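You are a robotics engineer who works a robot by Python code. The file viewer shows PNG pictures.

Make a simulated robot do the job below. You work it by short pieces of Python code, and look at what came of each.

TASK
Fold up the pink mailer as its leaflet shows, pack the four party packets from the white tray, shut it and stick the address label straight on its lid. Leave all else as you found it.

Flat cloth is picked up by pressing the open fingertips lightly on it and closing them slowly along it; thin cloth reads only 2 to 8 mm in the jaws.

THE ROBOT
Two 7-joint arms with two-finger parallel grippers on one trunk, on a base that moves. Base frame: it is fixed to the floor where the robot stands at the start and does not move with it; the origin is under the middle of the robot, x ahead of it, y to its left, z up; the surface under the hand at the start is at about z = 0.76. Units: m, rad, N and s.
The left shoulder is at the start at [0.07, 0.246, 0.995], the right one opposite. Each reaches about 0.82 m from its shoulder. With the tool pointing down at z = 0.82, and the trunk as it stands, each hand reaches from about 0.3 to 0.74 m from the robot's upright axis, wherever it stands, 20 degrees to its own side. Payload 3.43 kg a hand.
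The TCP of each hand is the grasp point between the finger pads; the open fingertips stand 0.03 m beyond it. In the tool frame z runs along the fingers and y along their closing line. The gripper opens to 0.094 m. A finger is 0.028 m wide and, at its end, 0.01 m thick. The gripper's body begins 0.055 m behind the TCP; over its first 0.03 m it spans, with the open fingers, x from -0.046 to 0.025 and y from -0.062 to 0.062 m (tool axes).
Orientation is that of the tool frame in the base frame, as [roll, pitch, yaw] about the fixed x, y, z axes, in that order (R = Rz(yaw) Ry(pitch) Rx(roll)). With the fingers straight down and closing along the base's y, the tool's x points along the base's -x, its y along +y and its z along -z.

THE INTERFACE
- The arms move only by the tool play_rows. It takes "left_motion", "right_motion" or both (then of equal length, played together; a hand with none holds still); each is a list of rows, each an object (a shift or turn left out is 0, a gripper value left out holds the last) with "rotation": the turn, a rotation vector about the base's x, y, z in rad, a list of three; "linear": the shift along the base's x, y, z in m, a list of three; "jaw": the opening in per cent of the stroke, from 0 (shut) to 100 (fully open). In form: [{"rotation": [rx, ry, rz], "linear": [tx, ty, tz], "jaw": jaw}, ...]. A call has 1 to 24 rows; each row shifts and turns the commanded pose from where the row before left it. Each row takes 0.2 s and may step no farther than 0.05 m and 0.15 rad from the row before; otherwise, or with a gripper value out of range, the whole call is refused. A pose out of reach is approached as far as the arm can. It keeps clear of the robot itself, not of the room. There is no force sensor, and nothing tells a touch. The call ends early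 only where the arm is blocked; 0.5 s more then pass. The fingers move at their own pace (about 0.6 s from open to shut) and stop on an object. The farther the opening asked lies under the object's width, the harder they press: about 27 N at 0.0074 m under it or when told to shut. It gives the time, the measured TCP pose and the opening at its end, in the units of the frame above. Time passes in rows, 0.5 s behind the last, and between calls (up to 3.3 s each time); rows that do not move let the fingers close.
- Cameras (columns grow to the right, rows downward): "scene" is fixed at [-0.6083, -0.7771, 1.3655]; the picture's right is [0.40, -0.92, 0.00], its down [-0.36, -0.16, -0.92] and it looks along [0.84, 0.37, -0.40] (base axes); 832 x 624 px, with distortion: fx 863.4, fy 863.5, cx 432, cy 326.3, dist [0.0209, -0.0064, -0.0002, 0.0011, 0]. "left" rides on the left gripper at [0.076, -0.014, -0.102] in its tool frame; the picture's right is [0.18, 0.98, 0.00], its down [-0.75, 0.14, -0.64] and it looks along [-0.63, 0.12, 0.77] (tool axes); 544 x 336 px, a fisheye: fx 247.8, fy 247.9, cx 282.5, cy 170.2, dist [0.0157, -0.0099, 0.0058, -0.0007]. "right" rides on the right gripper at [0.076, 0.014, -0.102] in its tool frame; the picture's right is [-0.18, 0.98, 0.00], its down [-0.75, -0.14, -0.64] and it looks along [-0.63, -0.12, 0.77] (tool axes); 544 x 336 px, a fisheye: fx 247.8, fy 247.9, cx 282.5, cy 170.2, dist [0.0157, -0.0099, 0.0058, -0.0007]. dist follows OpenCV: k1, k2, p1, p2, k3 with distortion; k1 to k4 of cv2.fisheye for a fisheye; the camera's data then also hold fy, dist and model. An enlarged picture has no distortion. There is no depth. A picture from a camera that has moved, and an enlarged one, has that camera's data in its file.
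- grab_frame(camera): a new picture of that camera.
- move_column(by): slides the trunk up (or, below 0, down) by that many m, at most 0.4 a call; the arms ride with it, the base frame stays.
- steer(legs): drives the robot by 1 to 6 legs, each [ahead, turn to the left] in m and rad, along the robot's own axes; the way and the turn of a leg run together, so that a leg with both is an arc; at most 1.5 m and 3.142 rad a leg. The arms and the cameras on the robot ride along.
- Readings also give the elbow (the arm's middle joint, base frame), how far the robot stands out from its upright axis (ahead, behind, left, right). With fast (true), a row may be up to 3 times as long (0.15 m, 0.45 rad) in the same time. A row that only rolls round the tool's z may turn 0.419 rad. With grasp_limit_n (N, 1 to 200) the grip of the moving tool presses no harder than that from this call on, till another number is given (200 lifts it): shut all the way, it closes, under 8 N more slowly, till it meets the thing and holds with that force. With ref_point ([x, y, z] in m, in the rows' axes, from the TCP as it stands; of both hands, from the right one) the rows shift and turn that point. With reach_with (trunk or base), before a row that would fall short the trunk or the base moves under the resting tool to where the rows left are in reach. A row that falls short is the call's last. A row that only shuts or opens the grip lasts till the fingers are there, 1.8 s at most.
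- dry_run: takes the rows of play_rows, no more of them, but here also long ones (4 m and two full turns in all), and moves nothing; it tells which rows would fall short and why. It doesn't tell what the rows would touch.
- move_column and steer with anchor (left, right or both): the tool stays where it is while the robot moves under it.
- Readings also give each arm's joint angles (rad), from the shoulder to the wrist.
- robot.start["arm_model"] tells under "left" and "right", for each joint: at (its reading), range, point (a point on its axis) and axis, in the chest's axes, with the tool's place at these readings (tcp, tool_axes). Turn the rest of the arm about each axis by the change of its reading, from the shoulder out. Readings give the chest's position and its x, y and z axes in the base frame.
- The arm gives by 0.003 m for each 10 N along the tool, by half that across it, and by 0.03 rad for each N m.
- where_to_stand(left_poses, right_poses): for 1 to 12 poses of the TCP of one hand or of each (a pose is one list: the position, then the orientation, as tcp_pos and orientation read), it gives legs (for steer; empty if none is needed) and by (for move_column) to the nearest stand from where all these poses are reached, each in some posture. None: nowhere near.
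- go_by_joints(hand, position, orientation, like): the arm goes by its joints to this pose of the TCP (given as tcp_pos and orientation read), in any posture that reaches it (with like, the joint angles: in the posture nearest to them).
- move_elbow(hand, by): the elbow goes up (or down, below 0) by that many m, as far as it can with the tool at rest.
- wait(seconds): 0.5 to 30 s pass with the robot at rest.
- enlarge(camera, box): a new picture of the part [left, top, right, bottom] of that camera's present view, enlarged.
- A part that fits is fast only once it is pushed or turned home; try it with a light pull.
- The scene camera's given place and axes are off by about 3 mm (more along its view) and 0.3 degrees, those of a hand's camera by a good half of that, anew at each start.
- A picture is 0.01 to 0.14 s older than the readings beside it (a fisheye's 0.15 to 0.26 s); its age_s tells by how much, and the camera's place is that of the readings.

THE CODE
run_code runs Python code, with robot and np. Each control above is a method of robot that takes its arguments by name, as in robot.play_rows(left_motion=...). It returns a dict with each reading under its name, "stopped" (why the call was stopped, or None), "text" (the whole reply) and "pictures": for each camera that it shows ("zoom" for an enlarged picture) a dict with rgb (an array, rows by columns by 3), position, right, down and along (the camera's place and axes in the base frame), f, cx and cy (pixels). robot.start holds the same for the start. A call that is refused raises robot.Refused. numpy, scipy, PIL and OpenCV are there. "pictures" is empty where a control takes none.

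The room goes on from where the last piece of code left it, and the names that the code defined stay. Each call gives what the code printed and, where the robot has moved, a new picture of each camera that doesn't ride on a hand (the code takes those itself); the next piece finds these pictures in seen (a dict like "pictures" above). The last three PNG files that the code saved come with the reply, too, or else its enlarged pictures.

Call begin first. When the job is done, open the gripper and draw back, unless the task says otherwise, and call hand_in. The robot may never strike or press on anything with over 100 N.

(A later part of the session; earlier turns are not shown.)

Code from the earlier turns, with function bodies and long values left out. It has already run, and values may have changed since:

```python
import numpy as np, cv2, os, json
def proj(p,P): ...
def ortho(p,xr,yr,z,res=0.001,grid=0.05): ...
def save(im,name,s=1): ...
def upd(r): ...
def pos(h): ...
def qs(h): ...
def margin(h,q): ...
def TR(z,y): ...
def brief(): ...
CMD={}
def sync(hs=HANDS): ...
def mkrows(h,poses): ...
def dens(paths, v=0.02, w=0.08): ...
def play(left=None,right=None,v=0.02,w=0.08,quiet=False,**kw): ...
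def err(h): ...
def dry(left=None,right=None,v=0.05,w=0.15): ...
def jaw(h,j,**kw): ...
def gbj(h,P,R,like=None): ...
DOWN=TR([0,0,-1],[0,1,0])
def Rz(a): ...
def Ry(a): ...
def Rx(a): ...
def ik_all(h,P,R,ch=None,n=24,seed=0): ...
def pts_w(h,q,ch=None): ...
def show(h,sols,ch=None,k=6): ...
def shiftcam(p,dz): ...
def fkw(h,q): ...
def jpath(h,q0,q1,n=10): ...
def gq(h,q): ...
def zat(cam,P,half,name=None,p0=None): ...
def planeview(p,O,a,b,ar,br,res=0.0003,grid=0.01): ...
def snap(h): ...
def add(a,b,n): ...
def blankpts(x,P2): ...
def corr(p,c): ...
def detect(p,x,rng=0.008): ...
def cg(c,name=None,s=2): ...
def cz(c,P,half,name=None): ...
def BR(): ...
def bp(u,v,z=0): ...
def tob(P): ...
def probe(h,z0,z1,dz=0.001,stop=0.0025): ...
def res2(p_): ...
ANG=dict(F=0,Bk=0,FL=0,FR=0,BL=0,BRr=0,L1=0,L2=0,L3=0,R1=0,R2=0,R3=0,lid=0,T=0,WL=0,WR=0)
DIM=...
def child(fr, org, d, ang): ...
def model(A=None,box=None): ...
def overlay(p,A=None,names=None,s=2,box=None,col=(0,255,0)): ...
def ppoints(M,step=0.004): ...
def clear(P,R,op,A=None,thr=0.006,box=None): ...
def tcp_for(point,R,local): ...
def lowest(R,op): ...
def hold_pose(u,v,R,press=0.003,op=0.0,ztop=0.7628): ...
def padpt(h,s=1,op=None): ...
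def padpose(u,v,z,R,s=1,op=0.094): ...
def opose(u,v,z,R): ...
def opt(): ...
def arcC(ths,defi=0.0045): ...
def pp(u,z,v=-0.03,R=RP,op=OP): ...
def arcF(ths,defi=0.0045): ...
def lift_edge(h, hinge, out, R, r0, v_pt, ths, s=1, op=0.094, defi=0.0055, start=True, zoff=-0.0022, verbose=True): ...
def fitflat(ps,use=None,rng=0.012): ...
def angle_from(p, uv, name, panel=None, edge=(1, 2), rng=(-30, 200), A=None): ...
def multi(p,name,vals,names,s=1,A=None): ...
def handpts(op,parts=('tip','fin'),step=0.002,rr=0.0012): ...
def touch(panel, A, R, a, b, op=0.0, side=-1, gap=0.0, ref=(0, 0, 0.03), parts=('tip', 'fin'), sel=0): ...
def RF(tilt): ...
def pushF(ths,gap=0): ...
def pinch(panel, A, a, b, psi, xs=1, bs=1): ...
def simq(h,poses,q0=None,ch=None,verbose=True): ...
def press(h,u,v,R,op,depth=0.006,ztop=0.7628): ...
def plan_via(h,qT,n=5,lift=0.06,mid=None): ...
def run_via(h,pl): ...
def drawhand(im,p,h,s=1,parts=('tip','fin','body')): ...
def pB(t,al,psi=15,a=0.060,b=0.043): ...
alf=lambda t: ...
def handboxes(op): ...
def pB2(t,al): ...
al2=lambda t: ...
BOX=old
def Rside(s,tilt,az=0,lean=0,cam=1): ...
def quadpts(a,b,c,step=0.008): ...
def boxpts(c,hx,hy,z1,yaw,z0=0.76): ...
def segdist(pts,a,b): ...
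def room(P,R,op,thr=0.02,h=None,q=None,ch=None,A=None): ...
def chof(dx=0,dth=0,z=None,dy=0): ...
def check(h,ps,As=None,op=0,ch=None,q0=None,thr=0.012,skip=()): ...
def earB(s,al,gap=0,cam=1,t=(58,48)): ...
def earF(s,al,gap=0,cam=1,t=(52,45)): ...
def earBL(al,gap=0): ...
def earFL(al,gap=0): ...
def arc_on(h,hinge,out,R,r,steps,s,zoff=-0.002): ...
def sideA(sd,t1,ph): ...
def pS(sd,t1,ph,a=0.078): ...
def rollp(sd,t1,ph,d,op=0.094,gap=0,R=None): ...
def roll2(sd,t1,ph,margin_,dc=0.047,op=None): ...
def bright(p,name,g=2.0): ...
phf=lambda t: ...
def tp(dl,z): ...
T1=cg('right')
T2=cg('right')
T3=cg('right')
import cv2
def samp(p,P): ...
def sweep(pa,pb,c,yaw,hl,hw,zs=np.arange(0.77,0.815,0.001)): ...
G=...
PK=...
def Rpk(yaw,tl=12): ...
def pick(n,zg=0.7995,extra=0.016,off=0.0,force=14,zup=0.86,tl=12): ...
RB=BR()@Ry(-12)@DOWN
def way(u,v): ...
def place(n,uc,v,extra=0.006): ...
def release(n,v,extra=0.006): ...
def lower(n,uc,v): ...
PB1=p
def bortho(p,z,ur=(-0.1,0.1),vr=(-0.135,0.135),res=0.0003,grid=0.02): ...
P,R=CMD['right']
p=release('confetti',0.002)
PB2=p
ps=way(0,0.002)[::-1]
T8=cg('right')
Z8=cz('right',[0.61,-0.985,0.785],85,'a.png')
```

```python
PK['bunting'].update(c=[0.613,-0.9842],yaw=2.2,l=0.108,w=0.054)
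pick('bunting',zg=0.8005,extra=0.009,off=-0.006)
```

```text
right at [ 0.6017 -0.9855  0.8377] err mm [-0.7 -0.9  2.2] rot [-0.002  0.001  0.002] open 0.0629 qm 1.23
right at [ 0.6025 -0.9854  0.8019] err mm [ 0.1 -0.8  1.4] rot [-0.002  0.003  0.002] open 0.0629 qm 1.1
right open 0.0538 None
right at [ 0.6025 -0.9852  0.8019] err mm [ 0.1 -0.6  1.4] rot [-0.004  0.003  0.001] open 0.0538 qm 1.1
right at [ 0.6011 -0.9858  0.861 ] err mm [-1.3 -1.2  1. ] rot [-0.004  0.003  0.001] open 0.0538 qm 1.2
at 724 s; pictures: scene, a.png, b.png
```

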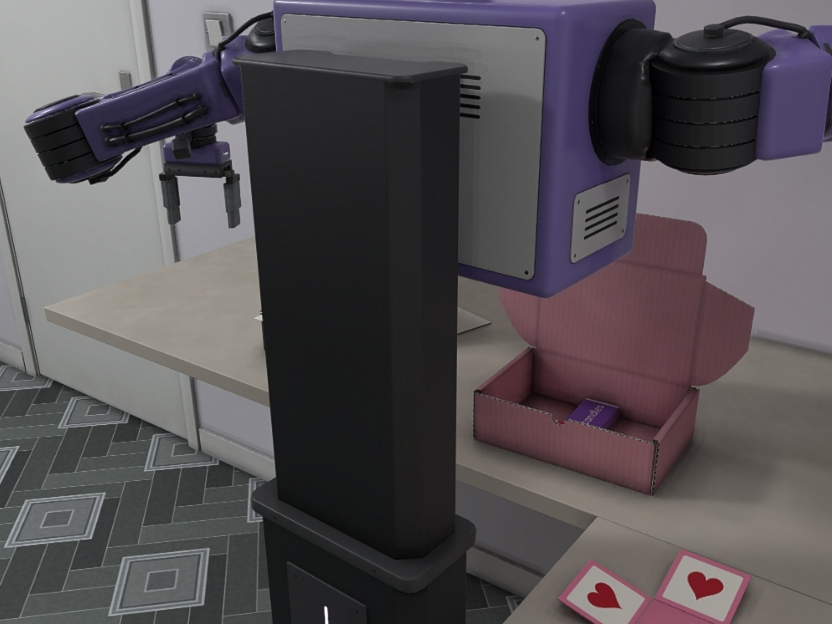

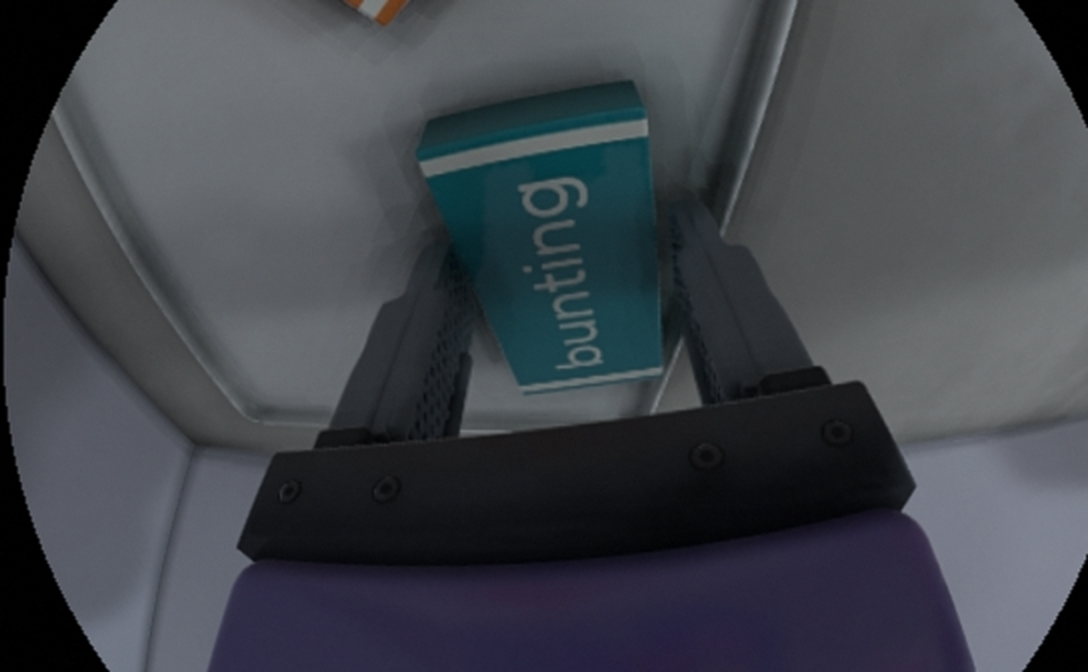

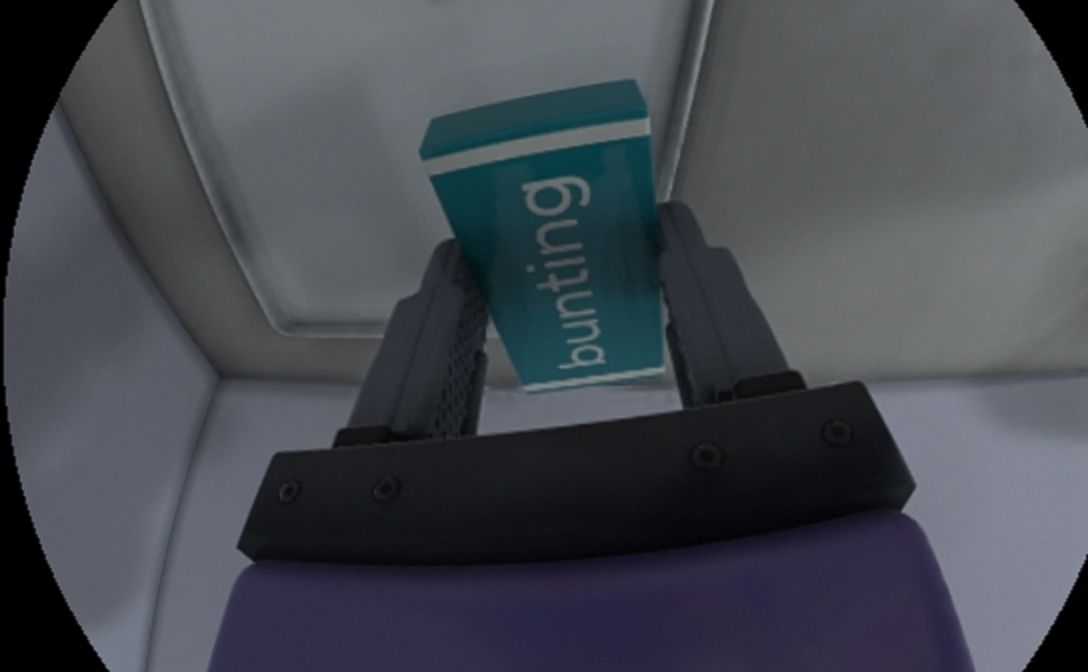

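```python
r=upd(robot.steer(legs=[[-0.08,-0.052]])); sync(); brief()
def way2(v): return [(np.array([0.43,-0.86,0.89]),RB),(bp(-0.002,-0.19,0.128),RB),(bp(-0.002,v,0.128),RB),(bp(0.0,v,0.085),RB)]
ps=way2(0.064)
check('right',ps+[(bp(0.009,0.069,0.039),RB)],op=0.054)
dry(right=ps)
```

```text
left [0.4629 0.1187 0.9804] z [-0.01  0.01 -1.  ] y [-0.18  0.98  0.01] open 0.0941 q [ 2.03  2.36  1.2   1.9  -1.22 -2.02  0.74] elb [0.13 0.06 1.16]
right [ 0.4967 -0.9858  0.8604] z [ 0.2  -0.01 -0.98] y [ 0.01  1.   -0.  ] open 0.0538 q [ 1.77  0.84  0.58  1.3  -0.9  -0.72  0.08] elb [ 0.21 -0.93  1.26]
t 725.9 base [0.0792, -0.4174, -0.31] chest [0.0818, -0.4209, 1.2461] stopped None
0 None [ 0.074 -0.29   0.129] q [ 2.2   0.66  0.16  1.95 -1.46 -0.44  0.98] m 0.56  [] []
1 None [-0.002 -0.19   0.128] q [ 2.18  0.58  0.26  2.29 -2.02 -0.62  1.81] m 0.23  [] []
2 None [-0.002  0.064  0.128] q [ 1.86 -0.03  0.85  2.01 -1.59 -1.    2.23] m 0.37  [] []
3 None [-0.     0.064  0.085] q [ 1.75 -0.07  0.78  1.92 -1.7  -0.97  2.25] m 0.33  [] []
4 None [0.009 0.069 0.039] q [ 1.62 -0.12  0.73  1.77 -1.76 -0.92  2.23] m 0.28  ['base:tip:5.4', 'FL:fin:5.2', 'BL:fin:6.5', 'L1:fin:10.6', 'L2:fin:4.9', 'L3:fin:4.9', 'table:tip:8.1'] []
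every row is in reach
at 726 s; pictures: scene
```

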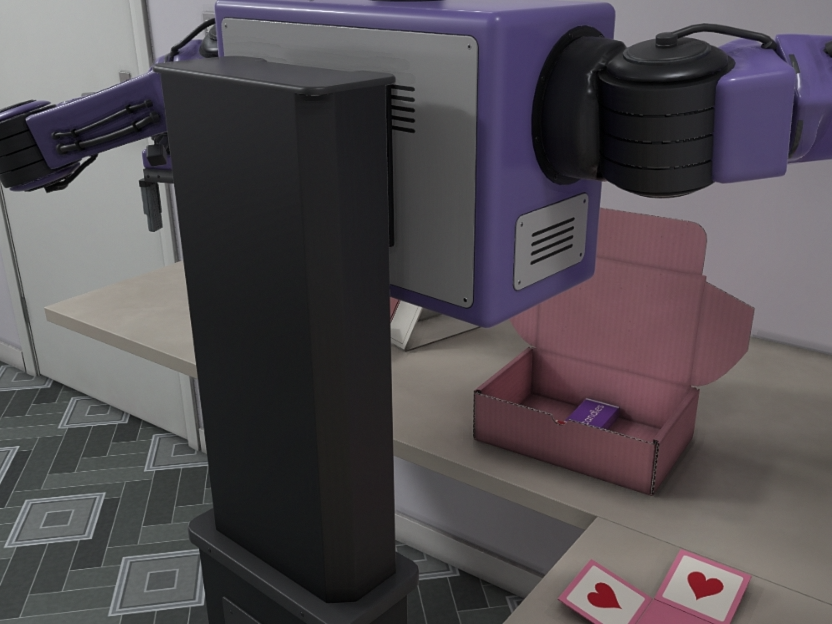

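```python
play(right=[(np.array([0.48,-0.97,0.89]),RB)]+ps,v=0.03,w=0.1)
play(right=[(bp(0.006,0.0685,0.067),RB)],v=0.008)
robot.wait(seconds=0.5); p=cg('right'); save(overlay(p,ANG,['base','F','Bk','L3','R3'],2),'b.png',1)
save(bortho(p,0.0235),'c.png',1); print(tob(pos('right')))
```

```text
right at [ 0.4082 -0.4984  0.8469] err mm [-1.5  0.6  0.5] rot [ 0.004 -0.002  0.   ] open 0.0538 qm 0.32
right at [ 0.4149 -0.4959  0.8298] err mm [-1.4 -0.5  1.4] rot [ 0.006 -0.004  0.001] open 0.0538 qm 0.3
[0.0047 0.0678 0.0684]
at 733 s; pictures: scene, b.png, c.png
```

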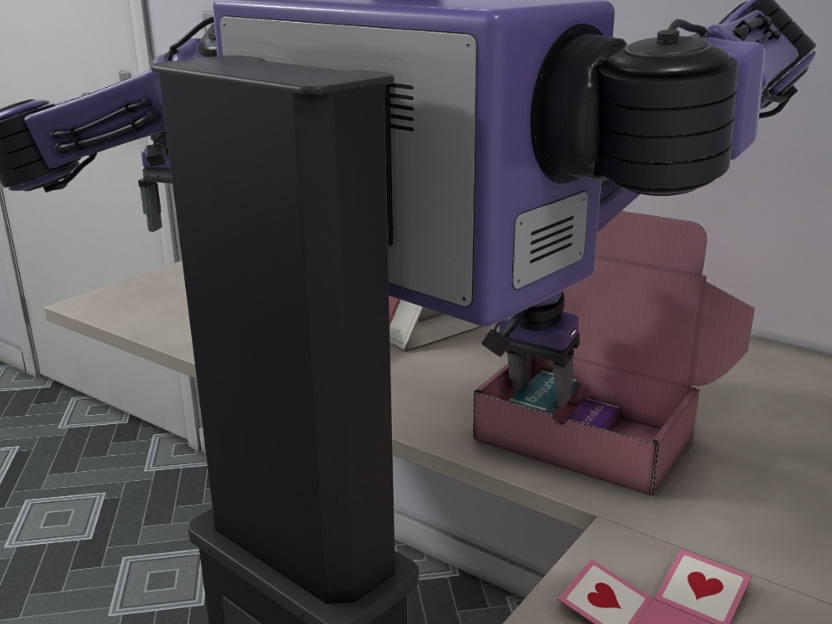

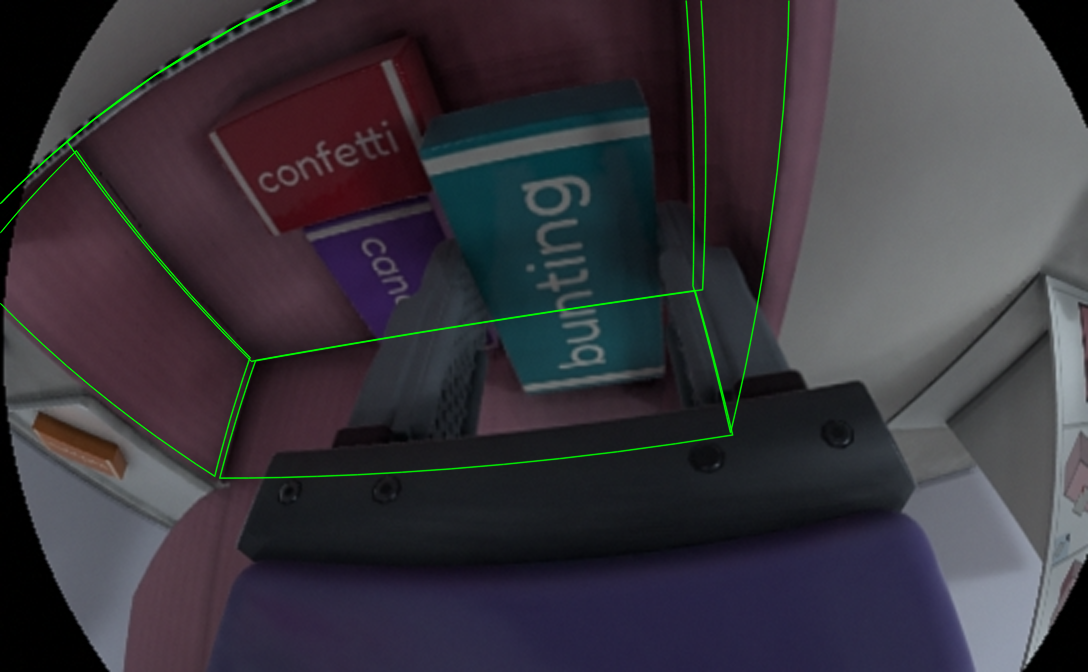

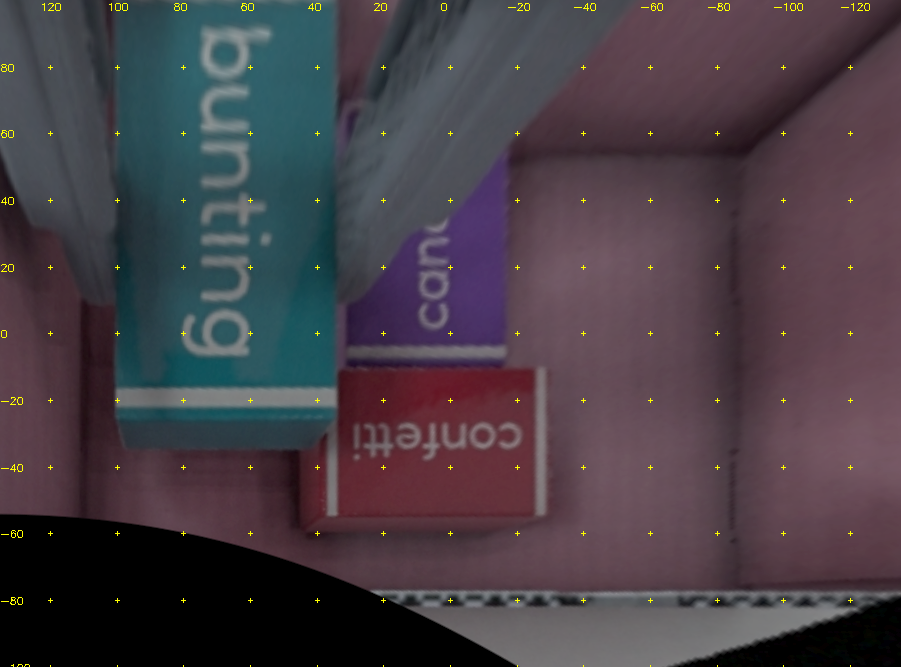

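```python
play(right=[(bp(0.009,0.0715,0.062),RB)],v=0.004); print(tob(pos('right')))
play(right=[(bp(0.009,0.0715,0.05),RB)],v=0.005); print(tob(pos('right')))
play(right=[(bp(0.009,0.0705,0.038),RB)],v=0.005); print(tob(pos('right')))
robot.wait(seconds=0.5); p=cg('right'); save(overlay(p,ANG,['base','F','Bk','L3','R3'],2),'b.png',1)
```

```text
right at [ 0.4177 -0.4932  0.8232] err mm [-2.  -0.3 -0.2] rot [ 0.004 -0.002  0.   ] open 0.0538 qm 0.28
[0.0071 0.0709 0.0618]
right at [ 0.4195 -0.4929  0.8116] err mm [-0.2 -0.   0.2] rot [ 0.004 -0.002  0.   ] open 0.0538 qm 0.28
[0.0088 0.0714 0.0502]
right at [ 0.4202 -0.4935  0.8014] err mm [0.7 0.4 2. ] rot [ 0.004 -0.002  0.   ] open 0.0538 qm 0.27
[0.0096 0.071  0.04  ]
at 736 s; pictures: scene, b.png
```

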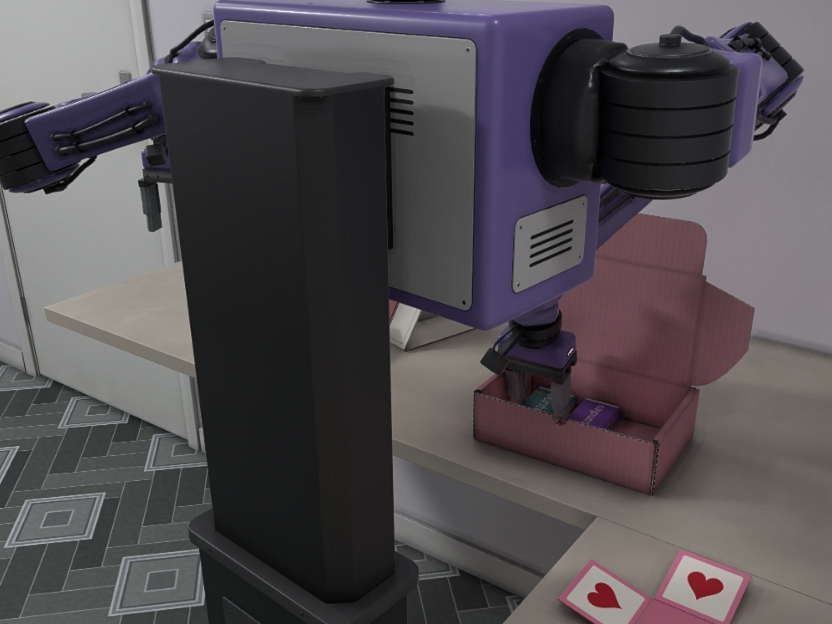

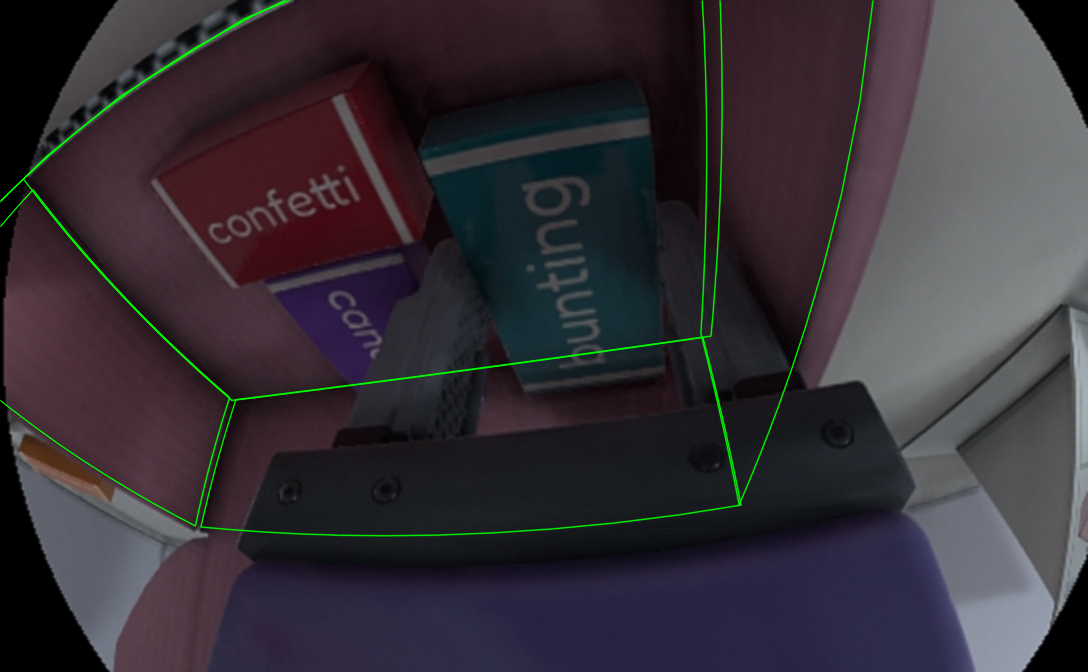

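```python
play(right=[(bp(0.009,0.067,0.038),RB)],v=0.003); print(tob(pos('right')))
jaw('right',(0.0538+0.004)/0.094*100); upd(robot.wait(seconds=0.5)); err('right')
play(right=[(bp(0.009,0.067,0.066),RB)],v=0.008)
play(right=[(bp(0.004,0.06,0.1),RB),(bp(0.0,0.02,0.125),BR()@Ry(-4)@DOWN,90)],v=0.02)
robot.wait(seconds=0.5); p=cg('right'); save(overlay(p,ANG,['base','F','Bk','L3','R3'],2),'b.png',1); PB3=p
save(bortho(p,0.022),'c.png',1)
```

```text
right at [ 0.4183 -0.4965  0.8011] err mm [-0.7  0.8  1.7] rot [ 0.006 -0.003 -0.001] open 0.0538 qm 0.28
[0.0082 0.0677 0.0397]
right open 0.0578 None
right at [ 0.4185 -0.4981  0.8006] err mm [-0.5 -0.8  1.2] rot [-0.002 -0.002 -0.   ] open 0.0578 qm 0.27
right at [ 0.4191 -0.4962  0.829 ] err mm [0.1 1.1 1.6] rot [-0.002 -0.002 -0.   ] open 0.0578 qm 0.3
right at [ 0.4029 -0.5413  0.8865] err mm [-0.2  1.2  0.1] rot [ 0.001 -0.    -0.001] open 0.0847 qm 0.5
at 741 s; pictures: scene, b.png, c.png
```

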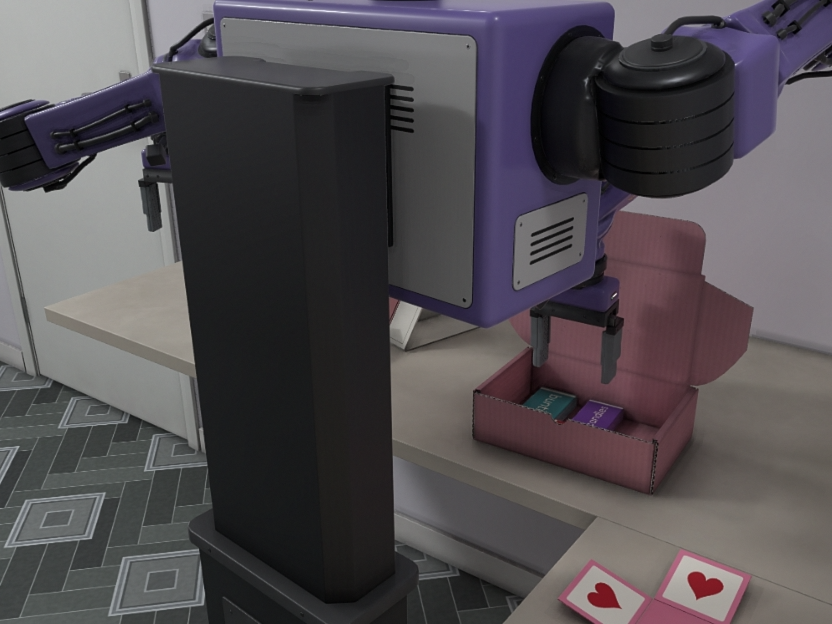

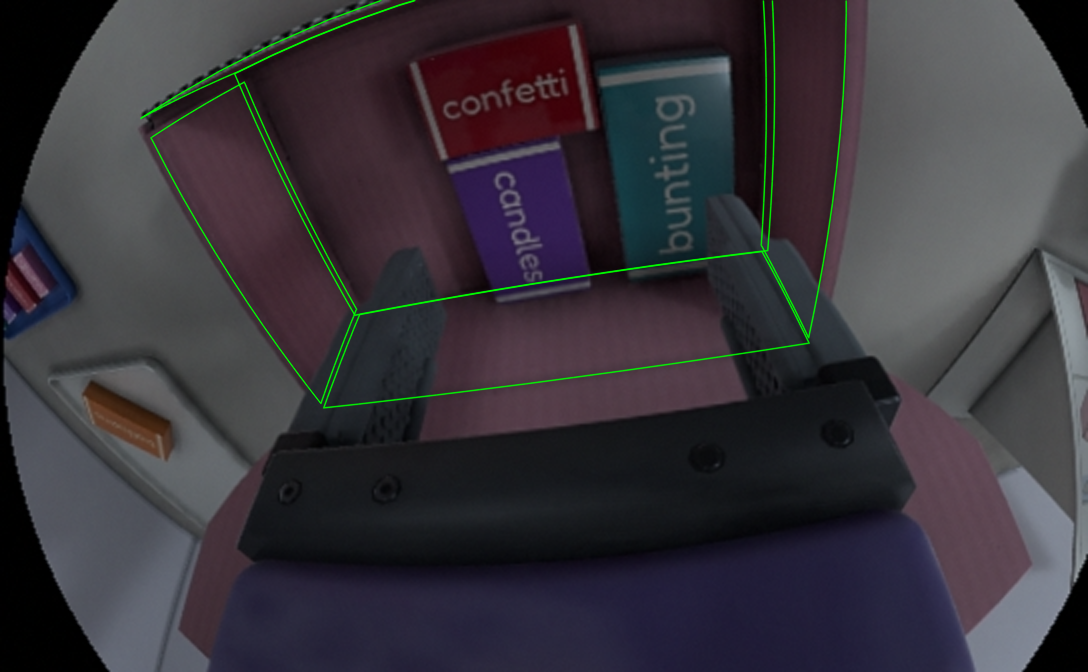

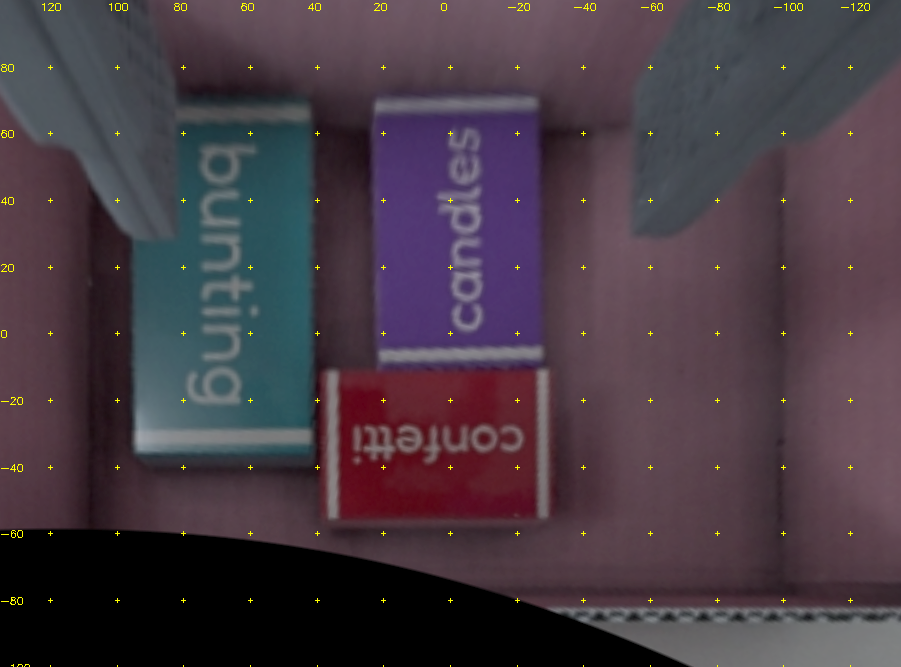

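```python
play(right=[(bp(0.015,-0.052,0.1),RB,0),(bp(0.027,-0.052,0.041),RB,0)],v=0.02,grasp_limit_n=14)
play(right=[(bp(0.027,-0.024,0.041),RB,0)],v=0.005)
play(right=[(bp(0.027,-0.035,0.041),RB,0),(bp(0.005,-0.04,0.125),RB,0)],v=0.02)
jaw('right',90)
robot.wait(seconds=0.5); p=cg('right'); save(bortho(p,0.022),'c.png',1)
play(right=[(bp(-0.002,-0.19,0.128),RB),(np.array([0.43,-0.86,0.89]),RB),(np.array([0.466,-1.021,0.86]),Rpk(40))],v=0.035,w=0.12)
robot.wait(seconds=0.6); T9=cg('right'); Z9=cz('right',[0.47,-1.018,0.785],85,'a.png')
print(sweep(T3,T9,*G['balloons']),sweep(T1,T9,*G['balloons']))
save(ortho(T9,(0.40,0.54),(-1.09,-0.95),0.786,0.00025,0.01),'b.png',1)
```

```text
right at [ 0.4179 -0.6138  0.8128] err mm [-1.3  3.9 10.4] rot [ 0.018 -0.002  0.008] open 0.0308 qm 0.56
right at [ 0.422  -0.5897  0.8116] err mm [-1.3  0.3  9.2] rot [ 0.002 -0.005  0.003] open 0.0 qm 0.56
right at [ 0.3992 -0.6036  0.889 ] err mm [ 0.  -1.1  2.6] rot [ 0.    -0.003  0.001] open 0.0 qm 0.35
right open 0.0845 None
right at [ 0.4657 -1.0216  0.8611] err mm [-0.3 -0.6  1.1] rot [ 0.004 -0.002  0.002] open 0.0845 qm 1.09
(np.float64(0.787), np.float64(0.58)) (np.float64(0.786), np.float64(0.84))
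at 753 s; pictures: scene, c.png, a.png, b.png
```

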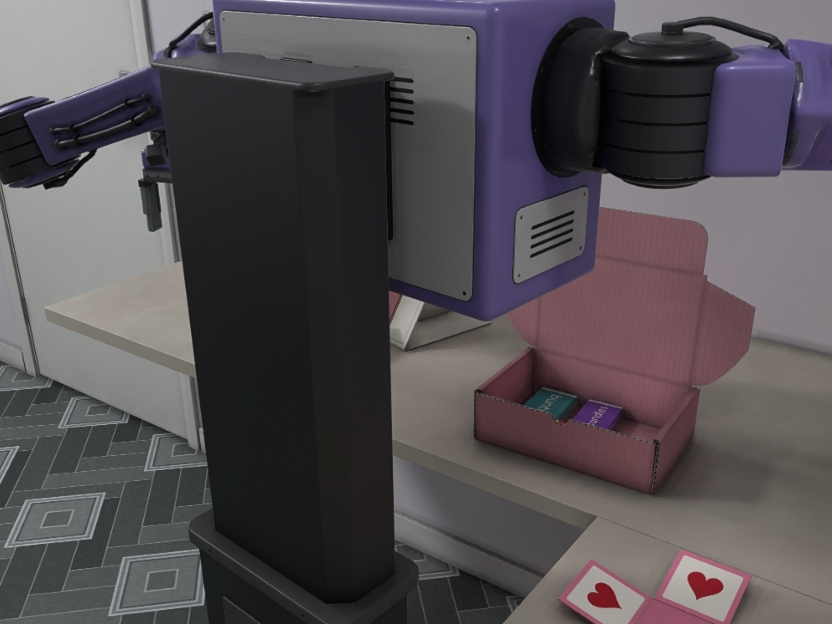

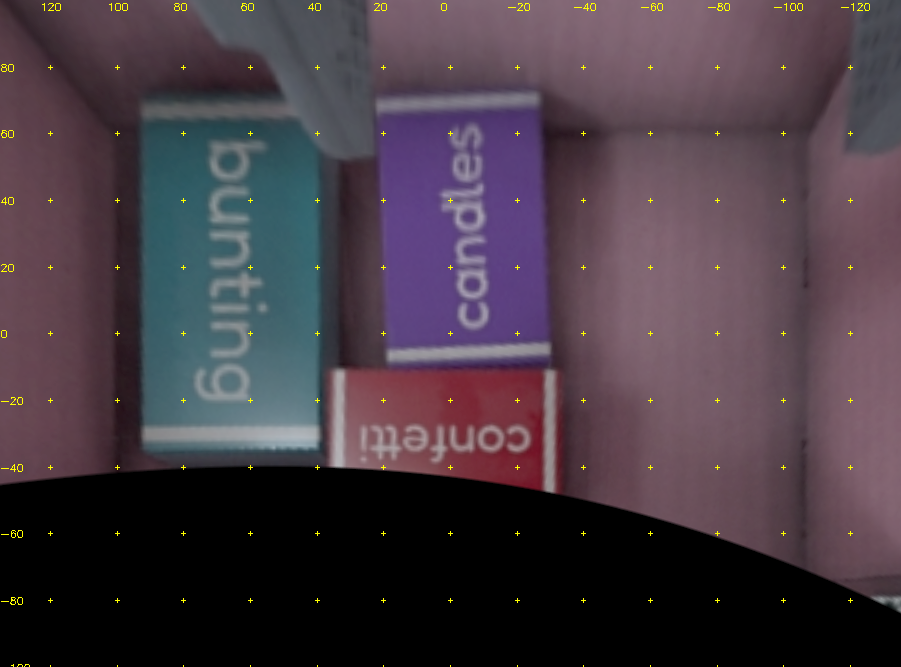

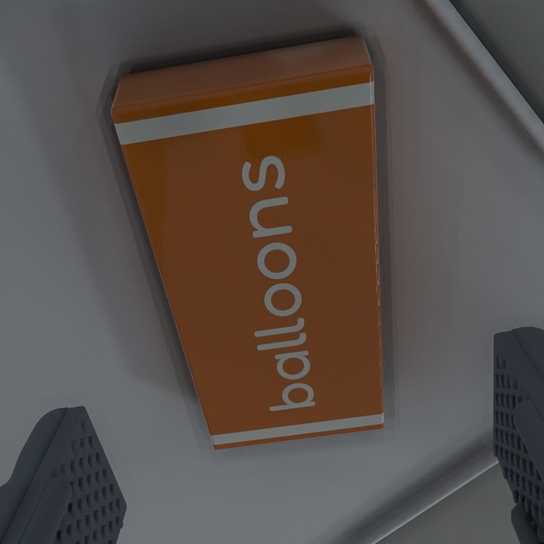

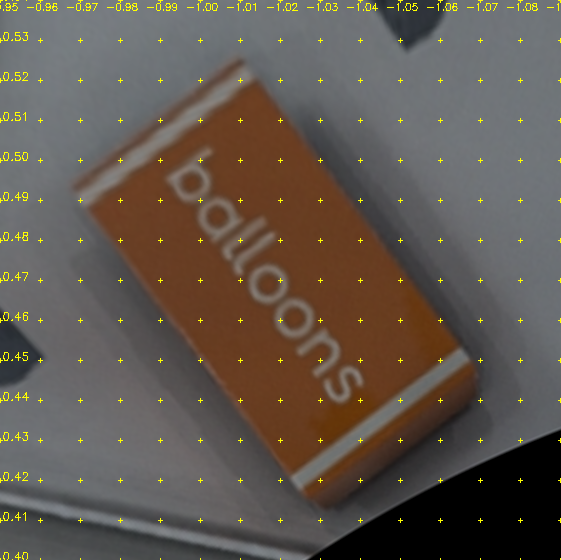

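```python
PK['balloons'].update(c=[0.4709,-1.0177],yaw=36.7,l=0.095,w=0.054)
pick('balloons',zg=0.7995,extra=0.016)
ps=way2(-0.064)
play(right=[(np.array([0.45,-0.97,0.89]),Rpk(15))]+ps,v=0.03,w=0.1)
robot.wait(seconds=0.5); p=cg('right'); save(overlay(p,ANG,['base','F','Bk','L3','R3'],2),'b.png',1)
save(bortho(p,0.022),'c.png',1); print(tob(pos('right')))
z=cz('scene',bp(0.03,0,0.08),150); save(overlay(z,ANG,None,1),'a.png',1)
```

```text
right at [ 0.4685 -1.021   0.8352] err mm [ 1.3 -0.6  0.7] rot [ 0.004 -0.001 -0.004] open 0.0701 qm 1.05
right at [ 0.4671 -1.0209  0.8001] err mm [-0.1 -0.5  0.6] rot [0.004 0.002 0.   ] open 0.0701 qm 0.93
right open 0.0536 None
right at [ 0.4672 -1.0209  0.8   ] err mm [-0.  -0.5  0.5] rot [0.004 0.002 0.   ] open 0.0535 qm 0.93
right at [ 0.4676 -1.0203  0.859 ] err mm [ 0.4  0.1 -1. ] rot [0.004 0.002 0.   ] open 0.0535 qm 1.12
right at [ 0.3901 -0.625   0.848 ] err mm [-0.6  0.5  1.6] rot [0.002 0.002 0.005] open 0.0535 qm 0.39
[-0.0006 -0.0636  0.0866]
at 766 s; pictures: scene, b.png, c.png, a.png
```

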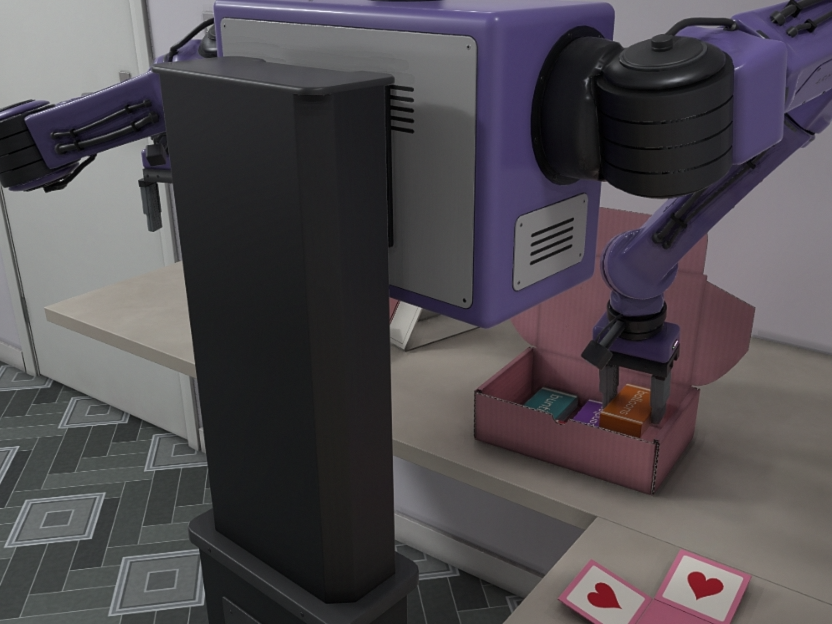

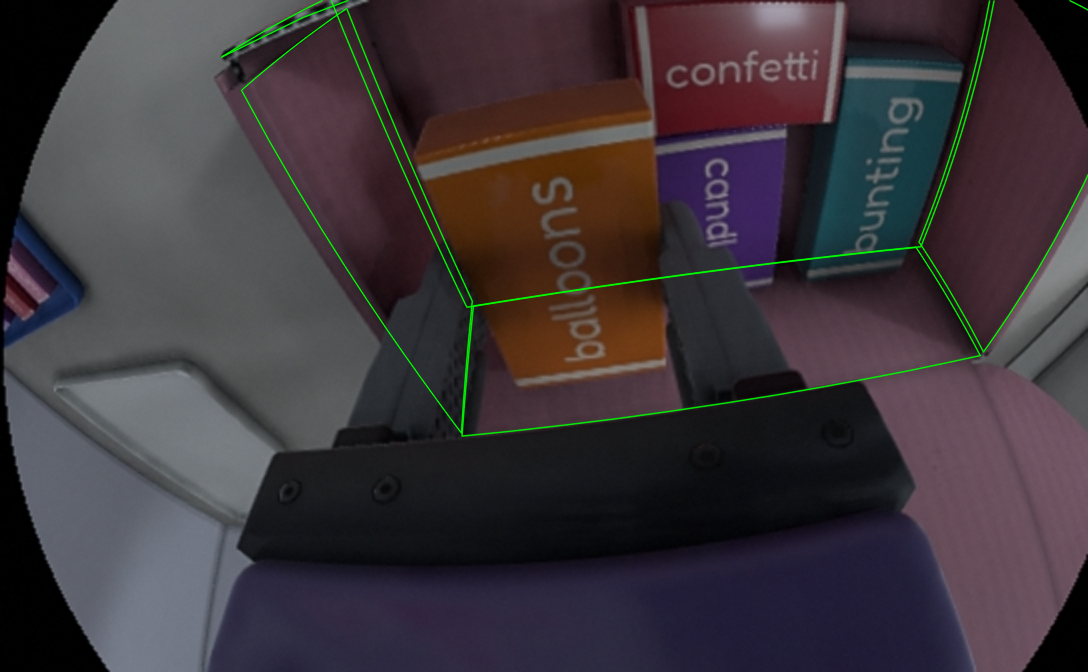

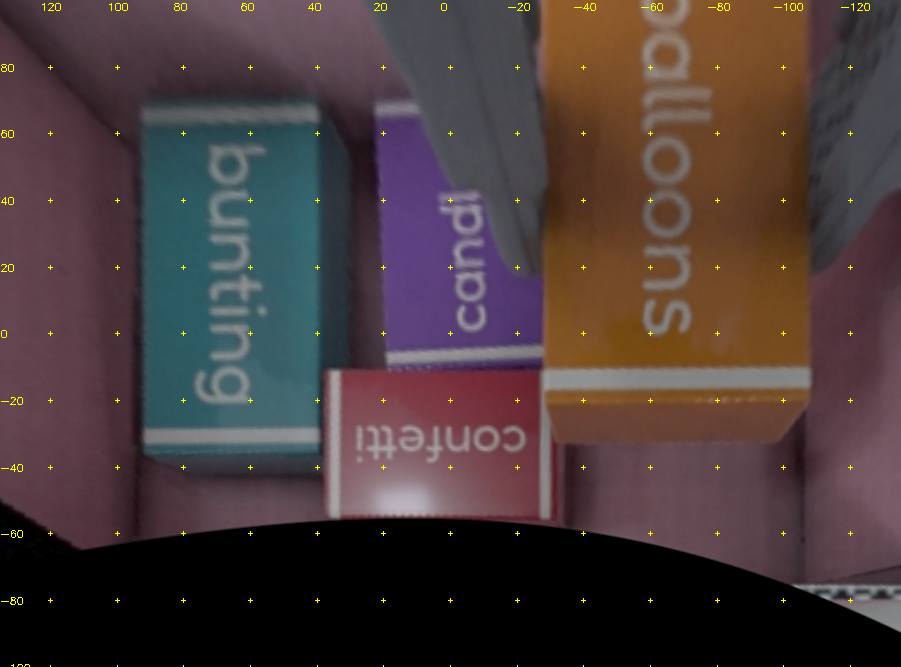

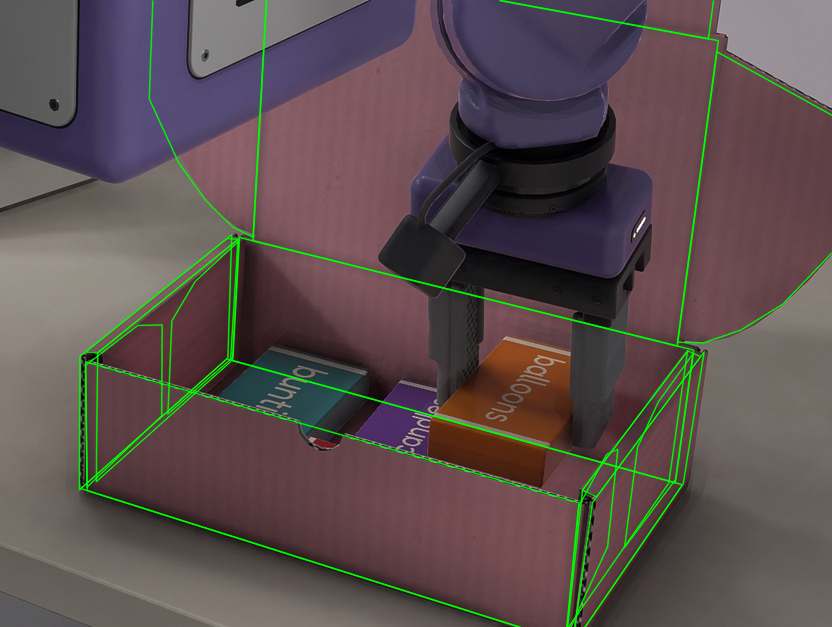

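```python
play(right=[(bp(0.015,-0.067,0.067),RB)],v=0.008); print(tob(pos('right')))
play(right=[(bp(0.02,-0.0725,0.062),RB)],v=0.004); print(tob(pos('right')))
play(right=[(bp(0.02,-0.0725,0.048),RB)],v=0.005); print(tob(pos('right')))
if pos('right')[2]-CMD['right'][0][2]<0.0035:
    play(right=[(bp(0.02,-0.072,0.0395),RB)],v=0.005); print(tob(pos('right')))
    play(right=[(bp(0.02,-0.063,0.0395),RB),(bp(0.02,-0.063,0.036),RB)],v=0.003); print(tob(pos('right')))
    jaw('right',(0.0535+0.005)/0.094*100); upd(robot.wait(seconds=0.5)); err('right')
    play(right=[(bp(0.02,-0.063,0.066),RB)],v=0.008)
    play(right=[(bp(0.004,-0.055,0.1),RB),(bp(0.0,-0.0,0.14),BR()@Ry(-2)@DOWN,100)],v=0.02)
robot.wait(seconds=0.5); p=cg('right'); save(overlay(p,ANG,['base','F','Bk','L3','R3'],2),'b.png',1); PB4=p
save(bortho(p,0.022),'c.png',1)
```

```text
right at [ 0.4051 -0.6323  0.8286] err mm [ 0.  -1.6  0.2] rot [0.004 0.002 0.005] open 0.0535 qm 0.47
[ 0.0153 -0.0685  0.0672]
right at [ 0.408  -0.6374  0.8237] err mm [-1.2 -0.5  0.3] rot [0.002 0.002 0.005] open 0.0535 qm 0.49
[ 0.0189 -0.0732  0.0623]
right at [ 0.4085 -0.6371  0.8098] err mm [-0.7 -0.2  0.4] rot [0.002 0.002 0.005] open 0.0535 qm 0.53
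[ 0.0193 -0.0728  0.0484]
right at [ 0.41   -0.6384  0.8015] err mm [ 0.7 -2.   0.6] rot [0.004 0.002 0.003] open 0.0535 qm 0.56
[ 0.021  -0.0739  0.0401]
right at [ 0.4103 -0.6274  0.7982] err mm [-0.3  0.1  0.8] rot [ 0.004 -0.     0.005] open 0.0535 qm 0.57
[ 0.0197 -0.0629  0.0368]
right open 0.0585 None
right at [ 0.4108 -0.6282  0.7978] err mm [ 0.2 -0.7  0.4] rot [ 0.003 -0.002  0.004] open 0.0585 qm 0.57
right at [ 0.4098 -0.6282  0.8278] err mm [-0.8 -0.7  0.4] rot [ 0.003 -0.002  0.003] open 0.0585 qm 0.49
right at [ 0.3993 -0.5624  0.9026] err mm [-0.9 -0.2  1.2] rot [-0.001 -0.005  0.   ] open 0.0935 qm 0.46
at 776 s; pictures: scene, b.png, c.png
```

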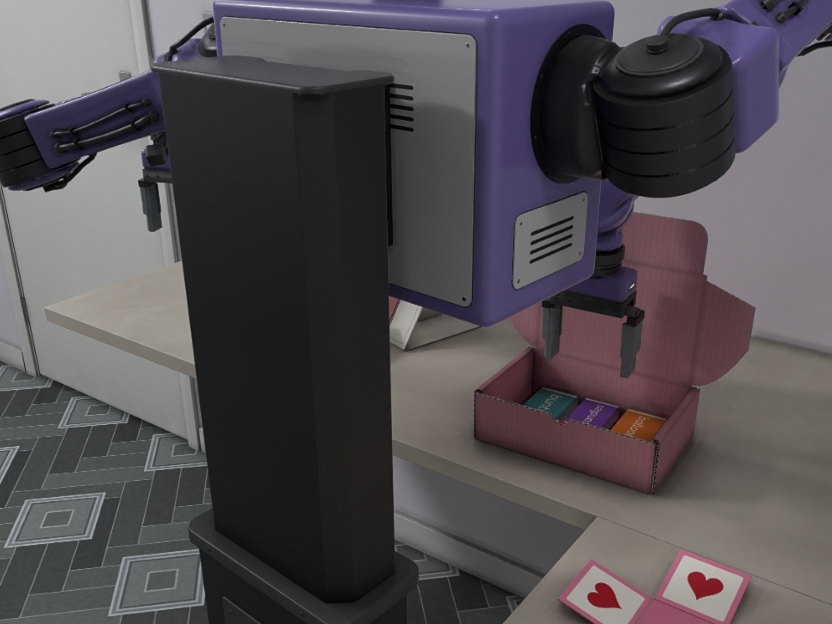

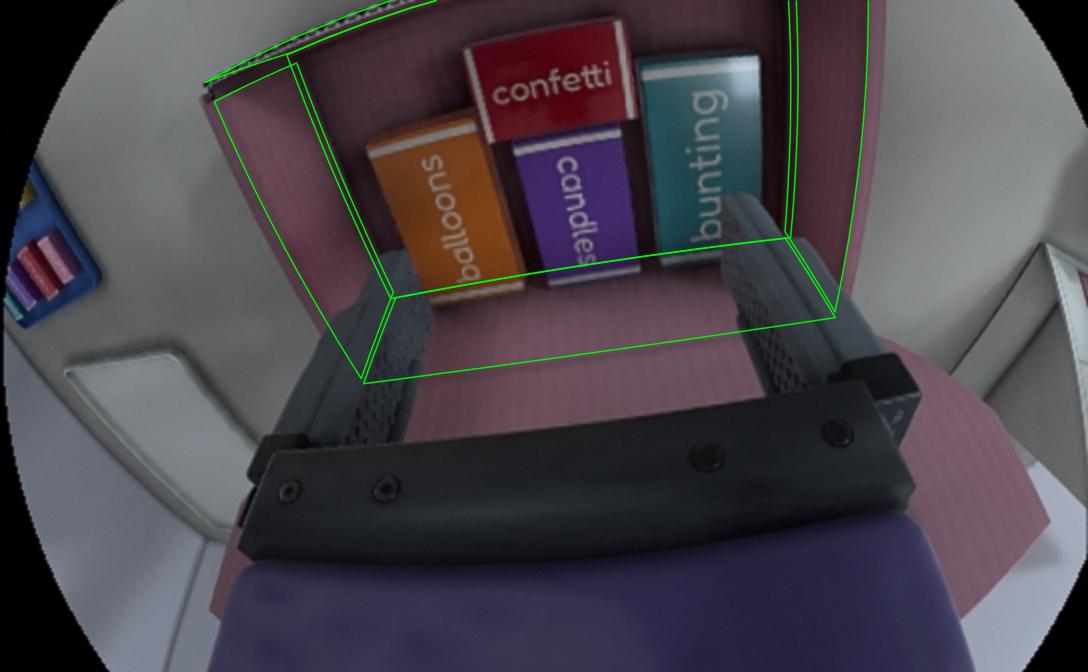

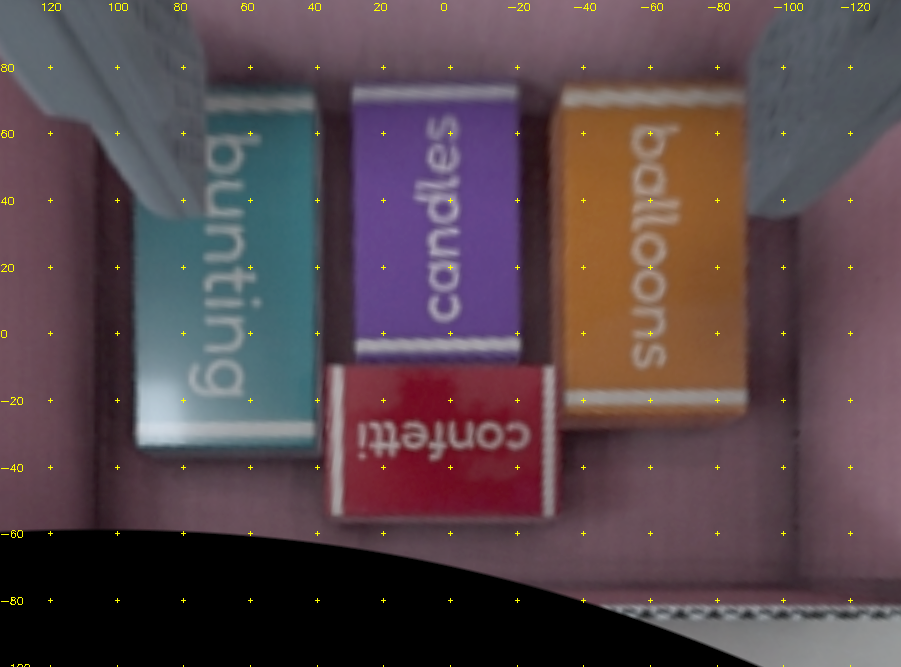

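```python
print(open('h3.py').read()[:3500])
M=model(ANG)
print(DIM); print(ANG)
for n in ('lid','T','WL','WR'):
    print(n,[np.round(x,4).tolist() if hasattr(x,'shape') else x for x in (M[n].values() if isinstance(M[n],dict) else M[n])])
```

```text
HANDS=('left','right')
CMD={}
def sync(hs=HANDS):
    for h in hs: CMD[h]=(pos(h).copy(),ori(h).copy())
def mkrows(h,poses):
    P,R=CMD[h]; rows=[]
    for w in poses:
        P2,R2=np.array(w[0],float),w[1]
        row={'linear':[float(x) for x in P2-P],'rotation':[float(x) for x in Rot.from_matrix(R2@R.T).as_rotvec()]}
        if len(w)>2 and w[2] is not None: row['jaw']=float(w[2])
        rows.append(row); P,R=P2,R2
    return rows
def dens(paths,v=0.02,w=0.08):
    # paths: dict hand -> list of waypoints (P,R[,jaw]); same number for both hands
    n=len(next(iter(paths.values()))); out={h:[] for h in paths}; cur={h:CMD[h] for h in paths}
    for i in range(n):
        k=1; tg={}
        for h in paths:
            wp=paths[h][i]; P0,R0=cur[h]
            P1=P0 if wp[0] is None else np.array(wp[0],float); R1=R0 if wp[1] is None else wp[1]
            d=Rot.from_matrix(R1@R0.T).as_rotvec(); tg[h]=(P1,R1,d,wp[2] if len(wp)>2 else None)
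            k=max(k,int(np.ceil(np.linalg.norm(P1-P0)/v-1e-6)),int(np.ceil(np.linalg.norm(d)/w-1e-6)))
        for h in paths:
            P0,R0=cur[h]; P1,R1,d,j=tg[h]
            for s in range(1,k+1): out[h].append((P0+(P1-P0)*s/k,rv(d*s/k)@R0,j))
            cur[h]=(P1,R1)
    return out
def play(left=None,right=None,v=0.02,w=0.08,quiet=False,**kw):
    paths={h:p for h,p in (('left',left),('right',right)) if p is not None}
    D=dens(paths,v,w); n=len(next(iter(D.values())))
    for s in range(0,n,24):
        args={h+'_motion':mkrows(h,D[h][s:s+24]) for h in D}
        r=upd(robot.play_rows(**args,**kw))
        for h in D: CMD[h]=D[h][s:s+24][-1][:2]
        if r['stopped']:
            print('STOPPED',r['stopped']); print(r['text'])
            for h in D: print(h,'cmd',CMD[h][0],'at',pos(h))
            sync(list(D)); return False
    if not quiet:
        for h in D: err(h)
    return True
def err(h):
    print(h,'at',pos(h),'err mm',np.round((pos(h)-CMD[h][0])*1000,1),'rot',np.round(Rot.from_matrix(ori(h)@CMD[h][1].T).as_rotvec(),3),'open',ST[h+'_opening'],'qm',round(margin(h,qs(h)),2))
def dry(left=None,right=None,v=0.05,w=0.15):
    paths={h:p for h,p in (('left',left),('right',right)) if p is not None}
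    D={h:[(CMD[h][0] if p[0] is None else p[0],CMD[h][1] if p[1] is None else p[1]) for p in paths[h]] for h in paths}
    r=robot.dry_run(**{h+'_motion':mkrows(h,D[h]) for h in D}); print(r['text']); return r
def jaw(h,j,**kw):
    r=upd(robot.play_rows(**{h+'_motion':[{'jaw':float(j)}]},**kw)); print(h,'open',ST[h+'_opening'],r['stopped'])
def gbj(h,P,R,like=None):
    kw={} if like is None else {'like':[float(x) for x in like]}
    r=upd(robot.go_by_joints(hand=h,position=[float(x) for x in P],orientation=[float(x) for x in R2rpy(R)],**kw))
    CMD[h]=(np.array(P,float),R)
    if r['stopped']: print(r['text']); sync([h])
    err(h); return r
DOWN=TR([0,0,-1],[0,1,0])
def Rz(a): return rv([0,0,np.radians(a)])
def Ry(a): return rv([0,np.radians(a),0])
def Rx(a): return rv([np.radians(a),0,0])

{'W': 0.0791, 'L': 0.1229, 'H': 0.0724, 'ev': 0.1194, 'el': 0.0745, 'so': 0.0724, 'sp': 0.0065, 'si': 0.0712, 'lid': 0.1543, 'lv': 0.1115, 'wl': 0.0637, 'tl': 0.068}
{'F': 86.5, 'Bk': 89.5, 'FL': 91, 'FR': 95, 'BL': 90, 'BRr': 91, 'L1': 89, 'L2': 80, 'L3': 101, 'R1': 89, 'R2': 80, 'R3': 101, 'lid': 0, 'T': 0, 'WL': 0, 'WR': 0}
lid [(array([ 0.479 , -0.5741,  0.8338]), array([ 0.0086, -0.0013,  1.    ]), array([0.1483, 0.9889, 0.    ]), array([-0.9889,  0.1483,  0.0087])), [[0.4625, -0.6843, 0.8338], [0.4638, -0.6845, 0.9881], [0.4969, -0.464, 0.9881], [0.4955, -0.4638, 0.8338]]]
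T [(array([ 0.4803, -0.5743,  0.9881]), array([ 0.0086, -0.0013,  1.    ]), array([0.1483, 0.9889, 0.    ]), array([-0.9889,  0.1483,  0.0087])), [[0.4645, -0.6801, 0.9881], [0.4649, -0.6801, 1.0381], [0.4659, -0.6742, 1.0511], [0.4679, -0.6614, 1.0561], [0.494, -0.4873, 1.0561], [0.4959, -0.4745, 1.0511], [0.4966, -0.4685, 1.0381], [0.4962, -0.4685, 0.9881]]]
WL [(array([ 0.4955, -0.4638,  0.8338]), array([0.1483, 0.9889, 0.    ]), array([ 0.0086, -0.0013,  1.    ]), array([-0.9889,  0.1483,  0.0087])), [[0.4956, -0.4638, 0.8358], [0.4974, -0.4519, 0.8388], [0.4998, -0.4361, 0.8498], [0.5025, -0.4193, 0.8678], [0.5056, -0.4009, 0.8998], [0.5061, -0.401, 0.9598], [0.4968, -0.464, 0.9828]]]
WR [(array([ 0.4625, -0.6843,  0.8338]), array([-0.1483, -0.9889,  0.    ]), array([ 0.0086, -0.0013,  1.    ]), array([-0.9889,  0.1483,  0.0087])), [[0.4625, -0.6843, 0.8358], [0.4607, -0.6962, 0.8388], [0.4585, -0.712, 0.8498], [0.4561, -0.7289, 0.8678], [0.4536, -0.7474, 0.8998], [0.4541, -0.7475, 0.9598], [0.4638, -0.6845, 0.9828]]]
at 776 s; pictures: none, as the robot has not moved
```

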